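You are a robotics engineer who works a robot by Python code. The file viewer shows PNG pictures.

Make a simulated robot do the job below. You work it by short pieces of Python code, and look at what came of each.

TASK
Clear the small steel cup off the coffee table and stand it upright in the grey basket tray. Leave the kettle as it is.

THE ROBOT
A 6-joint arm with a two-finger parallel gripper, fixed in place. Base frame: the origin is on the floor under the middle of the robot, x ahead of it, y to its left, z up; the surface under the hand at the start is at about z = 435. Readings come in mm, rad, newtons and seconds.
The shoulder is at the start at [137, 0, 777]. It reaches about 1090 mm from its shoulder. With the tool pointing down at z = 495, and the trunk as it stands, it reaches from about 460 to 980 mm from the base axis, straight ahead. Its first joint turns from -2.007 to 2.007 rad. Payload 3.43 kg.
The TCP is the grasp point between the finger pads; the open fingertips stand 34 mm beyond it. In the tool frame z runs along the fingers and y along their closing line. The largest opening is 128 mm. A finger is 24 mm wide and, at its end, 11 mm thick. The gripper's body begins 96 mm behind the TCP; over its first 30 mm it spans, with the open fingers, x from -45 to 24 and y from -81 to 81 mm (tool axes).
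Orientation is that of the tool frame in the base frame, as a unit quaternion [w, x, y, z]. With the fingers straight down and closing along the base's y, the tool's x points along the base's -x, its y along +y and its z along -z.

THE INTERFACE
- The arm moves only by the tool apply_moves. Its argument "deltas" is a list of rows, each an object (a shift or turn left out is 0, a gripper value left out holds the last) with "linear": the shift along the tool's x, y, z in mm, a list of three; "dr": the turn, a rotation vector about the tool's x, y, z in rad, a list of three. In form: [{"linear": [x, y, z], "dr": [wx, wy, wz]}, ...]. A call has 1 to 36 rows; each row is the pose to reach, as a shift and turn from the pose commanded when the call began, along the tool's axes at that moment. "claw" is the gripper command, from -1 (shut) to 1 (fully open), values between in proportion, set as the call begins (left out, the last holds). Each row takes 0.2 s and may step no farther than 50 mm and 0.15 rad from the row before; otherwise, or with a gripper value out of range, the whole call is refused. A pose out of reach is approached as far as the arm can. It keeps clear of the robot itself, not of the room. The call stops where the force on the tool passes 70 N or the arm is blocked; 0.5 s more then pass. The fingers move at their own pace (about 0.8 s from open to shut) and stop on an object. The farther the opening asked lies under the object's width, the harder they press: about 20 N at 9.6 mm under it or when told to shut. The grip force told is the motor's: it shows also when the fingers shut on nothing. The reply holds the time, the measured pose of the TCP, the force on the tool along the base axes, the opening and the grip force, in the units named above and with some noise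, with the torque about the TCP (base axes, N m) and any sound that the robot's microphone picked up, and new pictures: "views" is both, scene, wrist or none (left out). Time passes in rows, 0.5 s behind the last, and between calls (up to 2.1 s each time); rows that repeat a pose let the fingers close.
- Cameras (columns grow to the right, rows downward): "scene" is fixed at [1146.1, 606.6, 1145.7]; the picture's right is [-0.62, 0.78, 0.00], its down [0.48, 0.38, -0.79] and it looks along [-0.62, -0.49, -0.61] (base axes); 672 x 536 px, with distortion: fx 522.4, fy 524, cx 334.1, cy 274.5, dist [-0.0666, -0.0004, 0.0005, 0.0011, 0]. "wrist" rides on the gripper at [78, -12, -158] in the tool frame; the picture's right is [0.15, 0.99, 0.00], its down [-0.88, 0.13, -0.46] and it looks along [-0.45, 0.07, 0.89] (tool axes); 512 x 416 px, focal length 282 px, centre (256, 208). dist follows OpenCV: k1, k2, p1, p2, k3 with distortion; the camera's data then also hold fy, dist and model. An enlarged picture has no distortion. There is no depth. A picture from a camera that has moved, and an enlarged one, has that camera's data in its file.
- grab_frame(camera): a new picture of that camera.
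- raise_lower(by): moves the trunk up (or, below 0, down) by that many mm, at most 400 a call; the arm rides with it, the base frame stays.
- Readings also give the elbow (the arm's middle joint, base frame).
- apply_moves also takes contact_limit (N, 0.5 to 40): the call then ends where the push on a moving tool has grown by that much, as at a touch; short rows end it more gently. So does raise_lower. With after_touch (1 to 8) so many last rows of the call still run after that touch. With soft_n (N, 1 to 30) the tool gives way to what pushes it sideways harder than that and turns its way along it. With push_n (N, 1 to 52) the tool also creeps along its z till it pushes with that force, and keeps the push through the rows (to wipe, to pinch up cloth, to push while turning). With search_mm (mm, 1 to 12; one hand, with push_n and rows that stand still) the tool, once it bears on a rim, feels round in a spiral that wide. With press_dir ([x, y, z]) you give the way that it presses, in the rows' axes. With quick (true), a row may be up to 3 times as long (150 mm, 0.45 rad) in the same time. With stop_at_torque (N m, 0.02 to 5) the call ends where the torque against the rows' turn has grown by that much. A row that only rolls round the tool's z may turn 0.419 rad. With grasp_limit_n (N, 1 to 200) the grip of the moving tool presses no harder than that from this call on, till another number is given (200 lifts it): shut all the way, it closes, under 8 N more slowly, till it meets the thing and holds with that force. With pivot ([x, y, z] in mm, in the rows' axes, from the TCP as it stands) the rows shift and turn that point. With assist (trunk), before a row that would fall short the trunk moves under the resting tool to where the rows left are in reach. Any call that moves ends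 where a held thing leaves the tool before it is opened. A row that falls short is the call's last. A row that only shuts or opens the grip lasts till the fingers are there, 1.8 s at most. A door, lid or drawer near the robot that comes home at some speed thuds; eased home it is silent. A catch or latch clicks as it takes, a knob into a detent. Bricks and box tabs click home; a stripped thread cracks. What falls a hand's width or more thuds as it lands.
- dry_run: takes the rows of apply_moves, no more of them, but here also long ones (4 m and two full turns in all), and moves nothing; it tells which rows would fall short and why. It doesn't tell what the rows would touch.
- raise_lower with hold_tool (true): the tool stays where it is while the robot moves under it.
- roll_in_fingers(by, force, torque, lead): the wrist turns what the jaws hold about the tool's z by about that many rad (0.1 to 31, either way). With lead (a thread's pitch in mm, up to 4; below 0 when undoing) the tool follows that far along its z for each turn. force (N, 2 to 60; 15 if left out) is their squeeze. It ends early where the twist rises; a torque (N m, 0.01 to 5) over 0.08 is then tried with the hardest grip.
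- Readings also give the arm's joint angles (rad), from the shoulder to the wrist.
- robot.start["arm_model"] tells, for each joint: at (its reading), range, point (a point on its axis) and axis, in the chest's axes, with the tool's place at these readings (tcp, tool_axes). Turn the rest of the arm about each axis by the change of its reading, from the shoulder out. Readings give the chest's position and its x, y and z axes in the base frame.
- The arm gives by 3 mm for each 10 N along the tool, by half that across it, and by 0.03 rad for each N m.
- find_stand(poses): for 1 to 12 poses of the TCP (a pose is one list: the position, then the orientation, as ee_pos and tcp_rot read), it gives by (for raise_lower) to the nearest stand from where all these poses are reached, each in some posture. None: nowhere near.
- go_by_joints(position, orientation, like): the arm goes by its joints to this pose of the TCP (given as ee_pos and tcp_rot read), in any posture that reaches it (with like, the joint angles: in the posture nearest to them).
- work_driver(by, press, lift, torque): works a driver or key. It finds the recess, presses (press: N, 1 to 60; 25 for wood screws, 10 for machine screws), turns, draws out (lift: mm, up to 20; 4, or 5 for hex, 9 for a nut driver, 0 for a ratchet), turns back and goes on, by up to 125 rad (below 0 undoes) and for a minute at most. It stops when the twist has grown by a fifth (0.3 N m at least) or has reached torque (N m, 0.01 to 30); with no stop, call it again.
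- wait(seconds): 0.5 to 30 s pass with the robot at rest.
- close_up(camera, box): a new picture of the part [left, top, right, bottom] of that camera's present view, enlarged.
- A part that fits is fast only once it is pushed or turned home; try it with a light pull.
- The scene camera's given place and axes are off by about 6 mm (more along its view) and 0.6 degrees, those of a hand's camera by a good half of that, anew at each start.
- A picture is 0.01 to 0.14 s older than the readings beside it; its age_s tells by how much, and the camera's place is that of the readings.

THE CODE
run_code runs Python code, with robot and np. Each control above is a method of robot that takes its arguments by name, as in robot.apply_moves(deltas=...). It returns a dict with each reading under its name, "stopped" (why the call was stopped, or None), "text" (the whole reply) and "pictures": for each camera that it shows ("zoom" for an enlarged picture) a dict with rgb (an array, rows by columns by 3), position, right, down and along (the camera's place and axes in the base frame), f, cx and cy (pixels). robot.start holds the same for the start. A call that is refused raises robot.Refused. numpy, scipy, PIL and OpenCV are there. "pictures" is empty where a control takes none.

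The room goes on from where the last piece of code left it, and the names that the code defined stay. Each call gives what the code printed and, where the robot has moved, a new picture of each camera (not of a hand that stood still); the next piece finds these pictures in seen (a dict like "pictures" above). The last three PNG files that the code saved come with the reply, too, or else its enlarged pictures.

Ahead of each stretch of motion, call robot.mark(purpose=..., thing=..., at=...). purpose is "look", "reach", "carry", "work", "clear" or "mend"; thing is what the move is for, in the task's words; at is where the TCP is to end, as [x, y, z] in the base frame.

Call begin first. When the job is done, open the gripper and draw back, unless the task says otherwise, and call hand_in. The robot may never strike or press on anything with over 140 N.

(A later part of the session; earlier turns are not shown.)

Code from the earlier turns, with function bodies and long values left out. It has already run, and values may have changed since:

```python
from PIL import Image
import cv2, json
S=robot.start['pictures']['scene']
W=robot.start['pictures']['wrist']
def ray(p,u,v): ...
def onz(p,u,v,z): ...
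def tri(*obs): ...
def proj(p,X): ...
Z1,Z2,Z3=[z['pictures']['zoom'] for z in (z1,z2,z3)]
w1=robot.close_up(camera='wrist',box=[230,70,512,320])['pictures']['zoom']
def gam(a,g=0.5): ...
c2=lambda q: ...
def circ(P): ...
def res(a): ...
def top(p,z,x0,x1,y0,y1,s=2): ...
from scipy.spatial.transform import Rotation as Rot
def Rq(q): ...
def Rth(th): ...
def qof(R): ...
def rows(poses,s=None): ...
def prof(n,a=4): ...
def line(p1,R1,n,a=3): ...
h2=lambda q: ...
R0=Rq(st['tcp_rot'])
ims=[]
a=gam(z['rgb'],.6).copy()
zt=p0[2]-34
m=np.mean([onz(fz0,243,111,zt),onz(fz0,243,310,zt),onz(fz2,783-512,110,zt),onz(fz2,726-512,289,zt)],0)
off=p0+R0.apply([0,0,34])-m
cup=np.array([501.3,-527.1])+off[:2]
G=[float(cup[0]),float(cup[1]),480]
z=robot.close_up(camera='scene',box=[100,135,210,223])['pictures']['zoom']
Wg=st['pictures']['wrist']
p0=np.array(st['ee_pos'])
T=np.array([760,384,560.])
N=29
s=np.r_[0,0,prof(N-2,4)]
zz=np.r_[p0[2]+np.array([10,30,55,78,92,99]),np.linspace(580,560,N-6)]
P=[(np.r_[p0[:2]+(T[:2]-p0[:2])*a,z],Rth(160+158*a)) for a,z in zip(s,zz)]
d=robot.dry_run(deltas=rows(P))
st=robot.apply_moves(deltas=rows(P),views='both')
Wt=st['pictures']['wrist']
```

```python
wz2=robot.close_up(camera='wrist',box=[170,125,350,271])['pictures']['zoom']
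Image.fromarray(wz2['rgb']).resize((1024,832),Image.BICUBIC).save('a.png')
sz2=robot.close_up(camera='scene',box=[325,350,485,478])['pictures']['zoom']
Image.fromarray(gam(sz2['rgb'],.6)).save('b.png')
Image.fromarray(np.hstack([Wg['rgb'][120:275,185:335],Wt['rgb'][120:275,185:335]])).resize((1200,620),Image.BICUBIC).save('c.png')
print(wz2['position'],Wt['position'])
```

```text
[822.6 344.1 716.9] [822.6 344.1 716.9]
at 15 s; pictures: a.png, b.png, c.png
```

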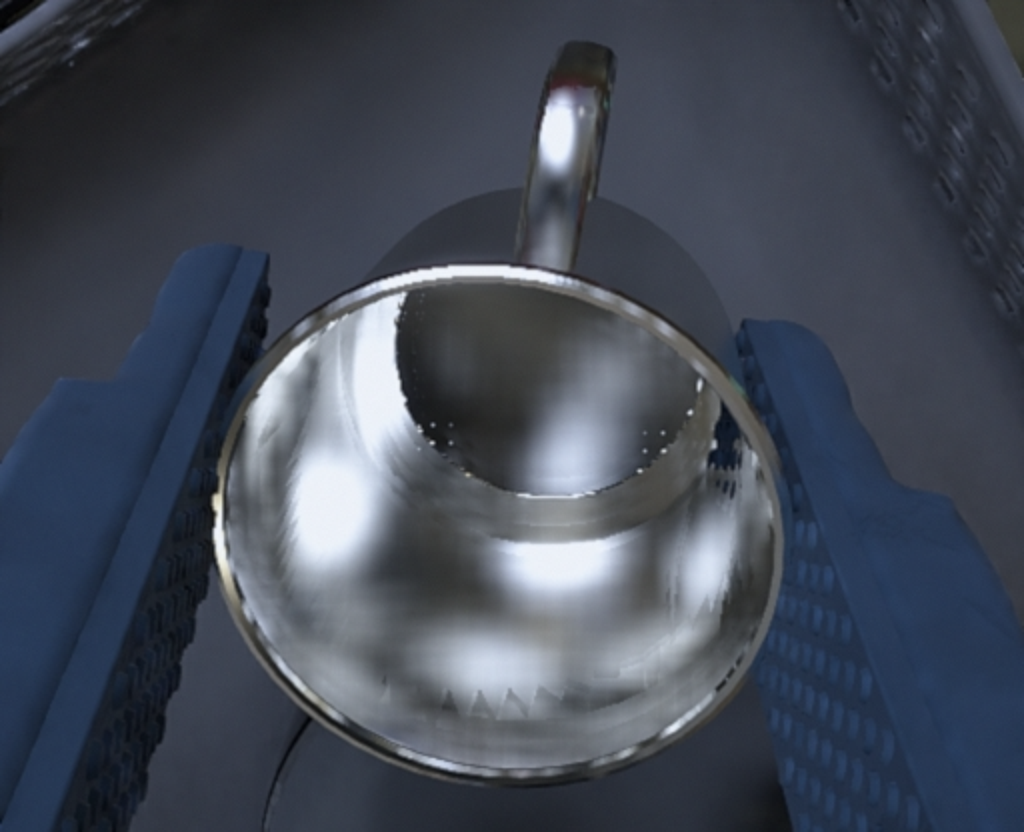

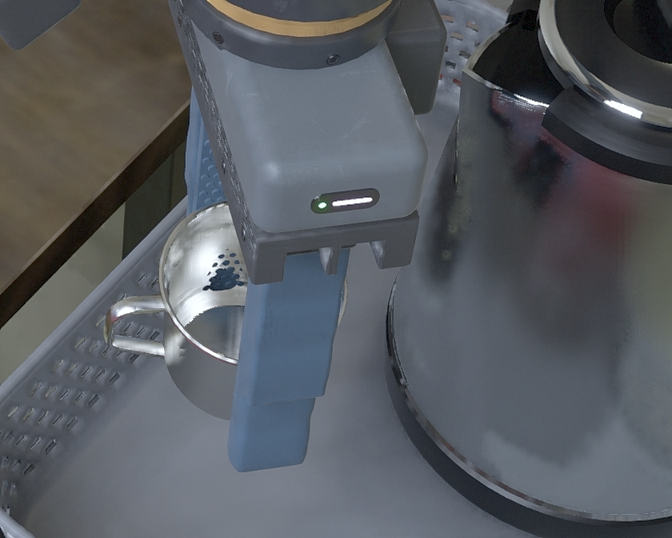

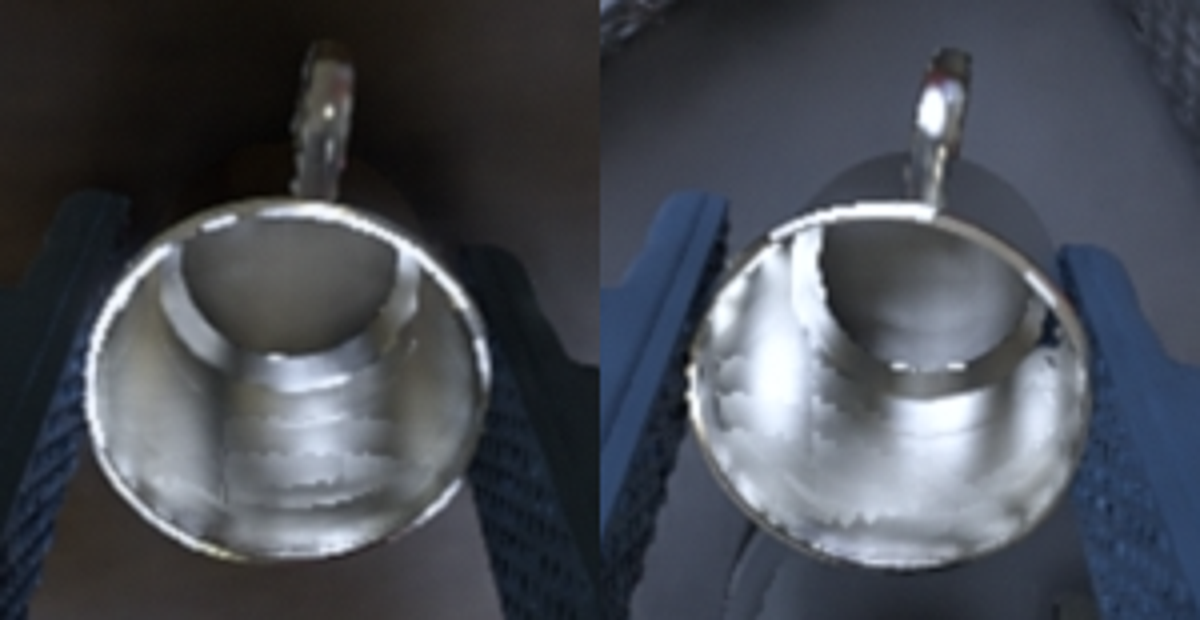

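```python
p0=np.array(st['ee_pos']);R0=Rq(st['tcp_rot'])
offt=Rth(146).inv().apply(off)
def corr(p,R): q=dict(p);q['position']=np.array(p['position'])+R.apply(offt);return q
a=corr(wz2,R0)
rc=circ([onz(a,*h2(q),p0[2]+10) for q in [(213,510),(240,400),(330,302),(470,264),(600,286),(720,365),(783,520),(755,660),(660,755),(530,787),(380,757),(260,655)]])
bc=circ([onz(a,*h2(q),p0[2]-44) for q in [(403,300),(397,360),(420,430),(470,475),(550,497),(620,483),(680,432),(700,380)]])
dd=R0.inv().apply(np.r_[bc[0]-rc[0],-54]);print(rc,bc,dd,np.degrees(dd[:2]/54))
Wtc=corr(Wt,R0);W0c=corr(W,Rth(180));w1c=corr(w1,Rth(180))
print('spout',tri((Z2,322,120),(w1c,260,341)))
for z in (405,415):
    Image.fromarray(np.hstack([top(p,z,640,860,280,500,1.8) for p in (S,W0c,Wtc)])).save(f't{z}.png')
Image.fromarray(np.hstack([top(p,462,640,860,280,500,1.8) for p in (S,W0c,Wtc)])).save(f't462.png')
```

```text
(array([758.5, 387.1]), np.float64(30.9), np.float64(0.9)) (array([753.8, 381.6]), np.float64(21.1), np.float64(0.3)) [-0.29379247  7.28588001 53.99231092] [-0.31172349  7.73055879]
spout (array([666. , 409.7, 598.1]), [0.1, 0.1])
at 15 s; pictures: t405.png, t415.png, t462.png
```

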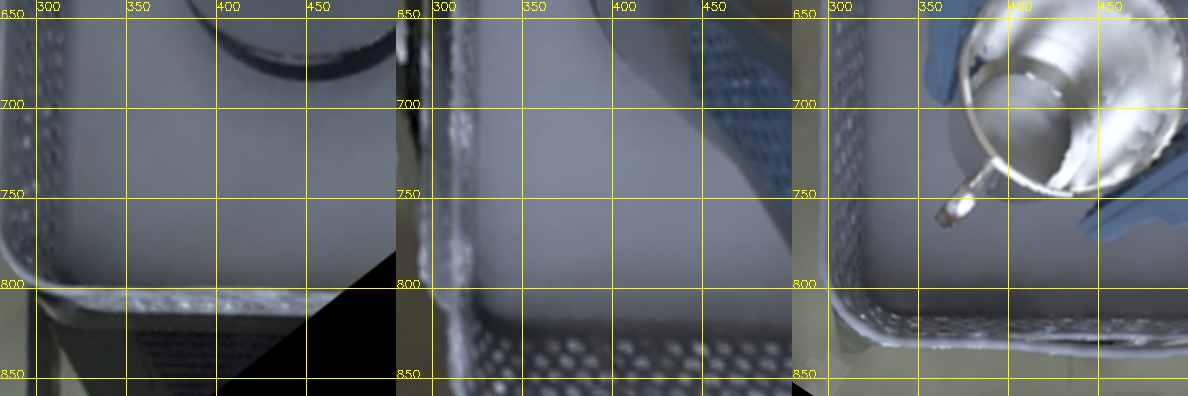

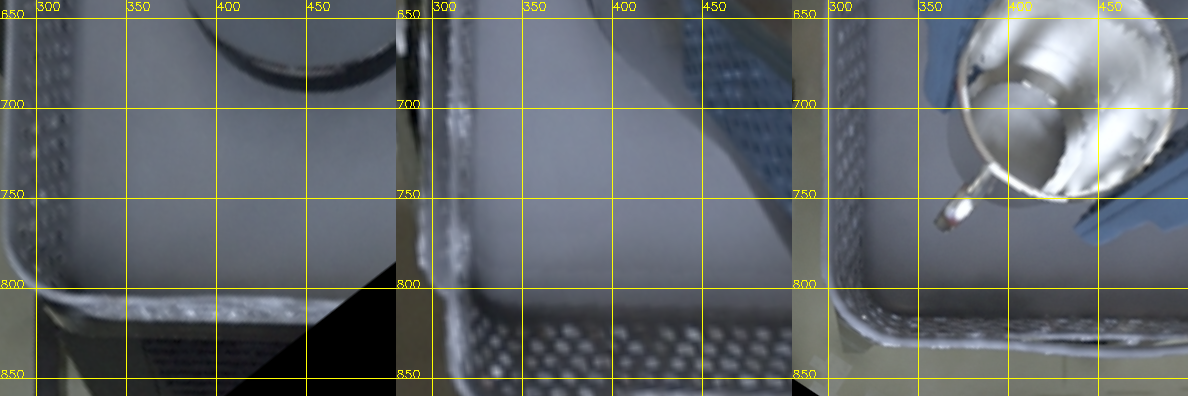

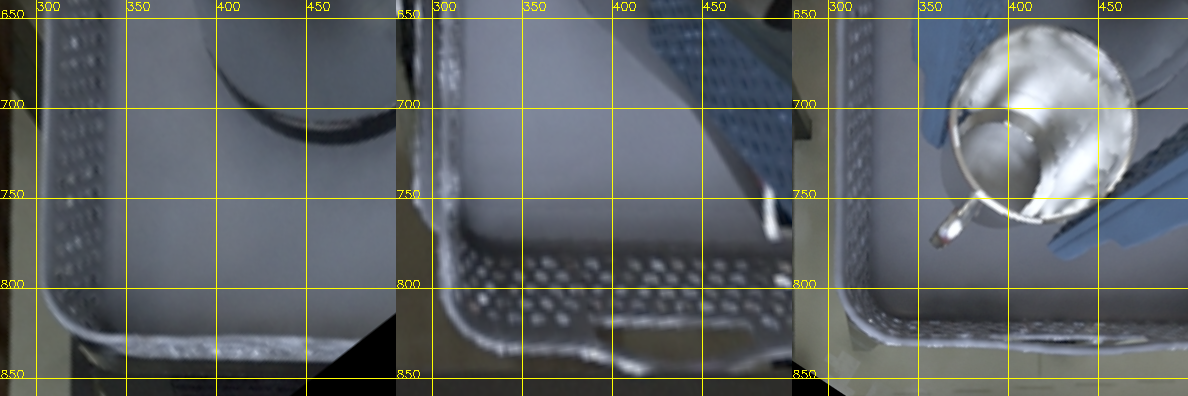

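```python
Rp=Rth(318)*Rot.from_rotvec([0.125,0,0])
P=line([754,380,475],Rp,7,2)
print(robot.dry_run(deltas=rows(P+[([754,380,445],Rp)]))['text'])
robot.mark(purpose='carry',thing='small steel cup',at=[754,380,458])
st=robot.apply_moves(deltas=rows(P));print(st['text'])
assert st['stopped'] is None and np.linalg.norm(st['ft_force'])<3
p0=np.array(st['ee_pos']);R0=Rq(st['tcp_rot'])
st=robot.apply_moves(deltas=rows([(p0-[0,0,2*(i+1)],R0) for i in range(16)]),contact_limit=2.5,views='both');print(st['text'])
z=robot.close_up(camera='scene',box=[310,350,520,518])['pictures']['zoom'];Image.fromarray(gam(z['rgb'],.6)).save('b.png')
```

```text
every row is in reach
t: 16.7
ee_pos: [756.4, 383.6, 473.0]
tcp_rot: [-0.057, 0.931, -0.359, 0.02]
ft_force: [0.3, -1.1, -0.3]
wrist_torque: [-0.03, 0.02, 0.04]
width: 58.4
finger_force: 13.3
joint angles: [-0.541, 0.958, 0.0, 1.379, 0.058, 0.689, -1.908]
elbow: [450.7, 191.1, 985.2]
joints allow a turn about the tool's z of: [4.887, -1.047]
trunk travel left (down, up): [-292.0, 498.0]
chest position: [136.4, 0.5, 777.9]
chest axes: [[1.0, 0.0, -0.0001], [0.0, 1.0, -0.0001], [0.0001, 0.0001, 1.0]]
t: 18.7
ee_pos: [753.9, 382.6, 463.5]
tcp_rot: [-0.057, 0.931, -0.359, 0.02]
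ft_force: [0.5, -0.2, 0.8]
wrist_torque: [-0.02, -0.04, 0.02]
width: 58.4
finger_force: 12.8
joint angles: [-0.541, 0.974, 0.0, 1.381, 0.059, 0.674, -1.909]
elbow: [455.0, 193.6, 977.4]
joints allow a turn about the tool's z of: [4.887, -1.047]
trunk travel left (down, up): [-292.0, 498.0]
chest position: [136.3, 0.5, 777.9]
chest axes: [[1.0, 0.0, -0.0001], [0.0, 1.0, -0.0001], [0.0001, 0.0001, 1.0]]
stopped in row 7: the force on the tool changed by as much as was asked; the commanded pose now lies on the row's line, as far along as the tool got
at 19 s; pictures: scene, wrist, b.png
```

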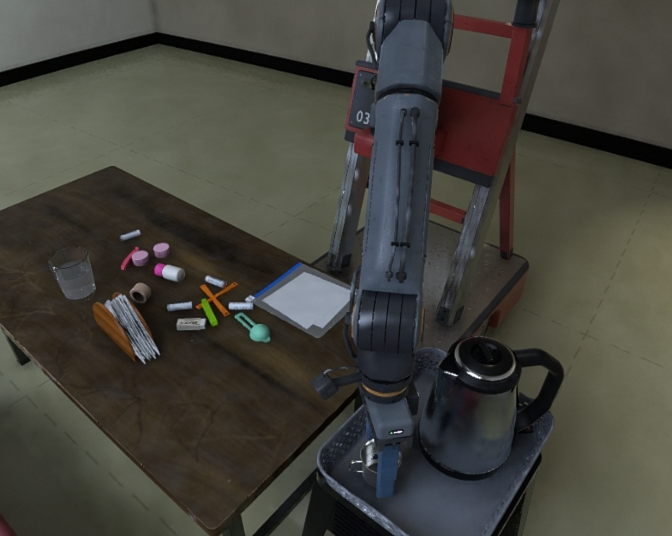

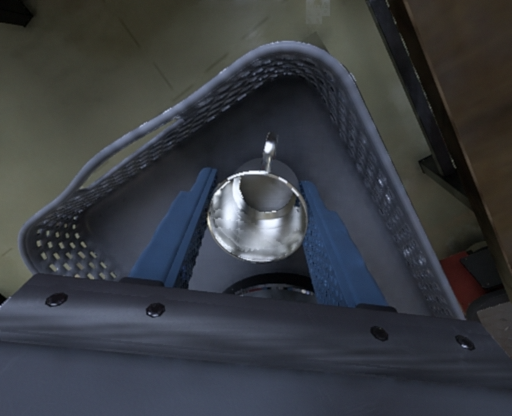

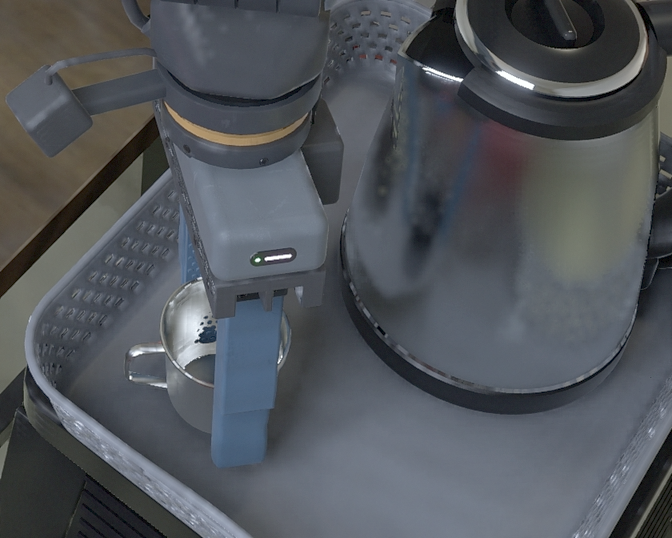

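```python
p0=np.array(st['ee_pos']);R0=Rq(st['tcp_rot']);E=p0+R0.apply([0,0,-220])
robot.mark(purpose='clear',thing='small steel cup',at=E.tolist())
st=robot.apply_moves(deltas=[{}],claw=0.27);print(st['text'])
assert st['width']>76
st=robot.apply_moves(deltas=[{'linear':[0,0,-220*float(s)]} for s in prof(9,3)],views='both');print(st['text'])
zf=robot.close_up(camera='scene',box=[300,320,580,536])['pictures']['zoom'];Image.fromarray(np.hstack([gam(Z2['rgb'],.7),gam(zf['rgb'],.7)])).save('b.png')
u,v=proj(st['pictures']['wrist'],[754,382,450])[0]
wf=robot.close_up(camera='wrist',box=[int(u-90),int(v-70),int(u+90),int(v+76)])['pictures']['zoom'];Image.fromarray(gam(wf['rgb'],.7)).save('a.png')
```

```text
t: 19.2
ee_pos: [753.9, 382.7, 463.2]
tcp_rot: [-0.057, 0.931, -0.359, 0.02]
ft_force: [0.1, 0.1, -0.1]
mean force: [-0.13, -0.15, 0.22]
wrist_torque: [-0.04, -0.02, 0.03]
width: 81.5
finger_force: 0.1
joint angles: [-0.541, 0.974, 0.0, 1.381, 0.059, 0.672, -1.908]
elbow: [455.0, 193.6, 977.4]
joints allow a turn about the tool's z of: [4.887, -1.047]
trunk travel left (down, up): [-292.0, 498.0]
chest position: [136.3, 0.5, 777.9]
chest axes: [[1.0, 0.0, -0.0001], [0.0, 1.0, -0.0001], [0.0001, 0.0001, 1.0]]
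t: 21.4
ee_pos: [736.6, 362.9, 681.4]
tcp_rot: [-0.057, 0.931, -0.359, 0.02]
ft_force: [-0.1, 0.4, 1.2]
wrist_torque: [0.0, 0.01, 0.02]
width: 81.5
finger_force: 0.1
joint angles: [-0.531, 0.634, 0.0, 1.424, 0.045, 0.969, -1.901]
elbow: [382.6, 139.4, 1089.2]
joints allow a turn about the tool's z of: [4.887, -1.047]
trunk travel left (down, up): [-292.0, 498.0]
chest position: [136.3, 0.5, 777.9]
chest axes: [[1.0, 0.0, -0.0001], [0.0, 1.0, -0.0001], [0.0001, 0.0001, 1.0]]
at 21 s; pictures: scene, wrist, b.png, a.png
```

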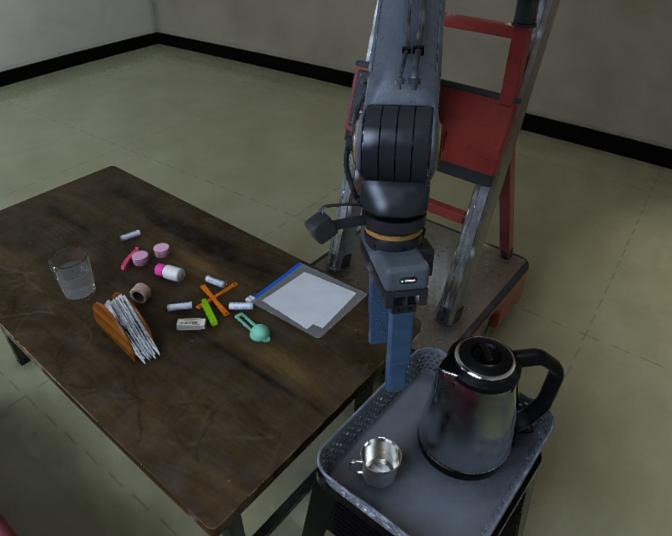

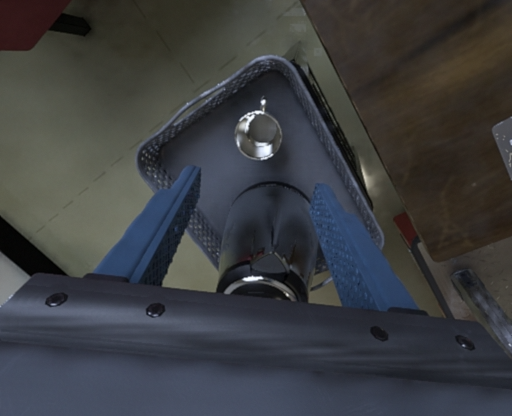

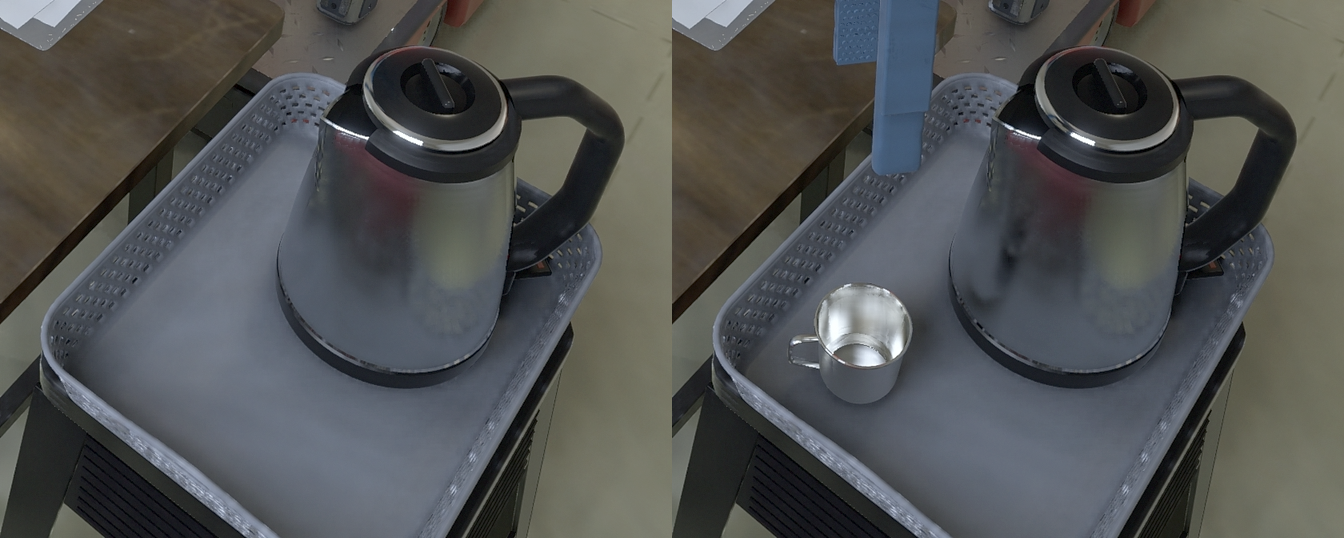

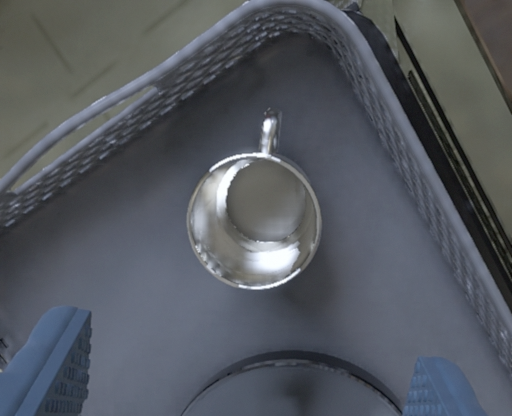

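Request:
hand_in()

```text
Handed in.
```

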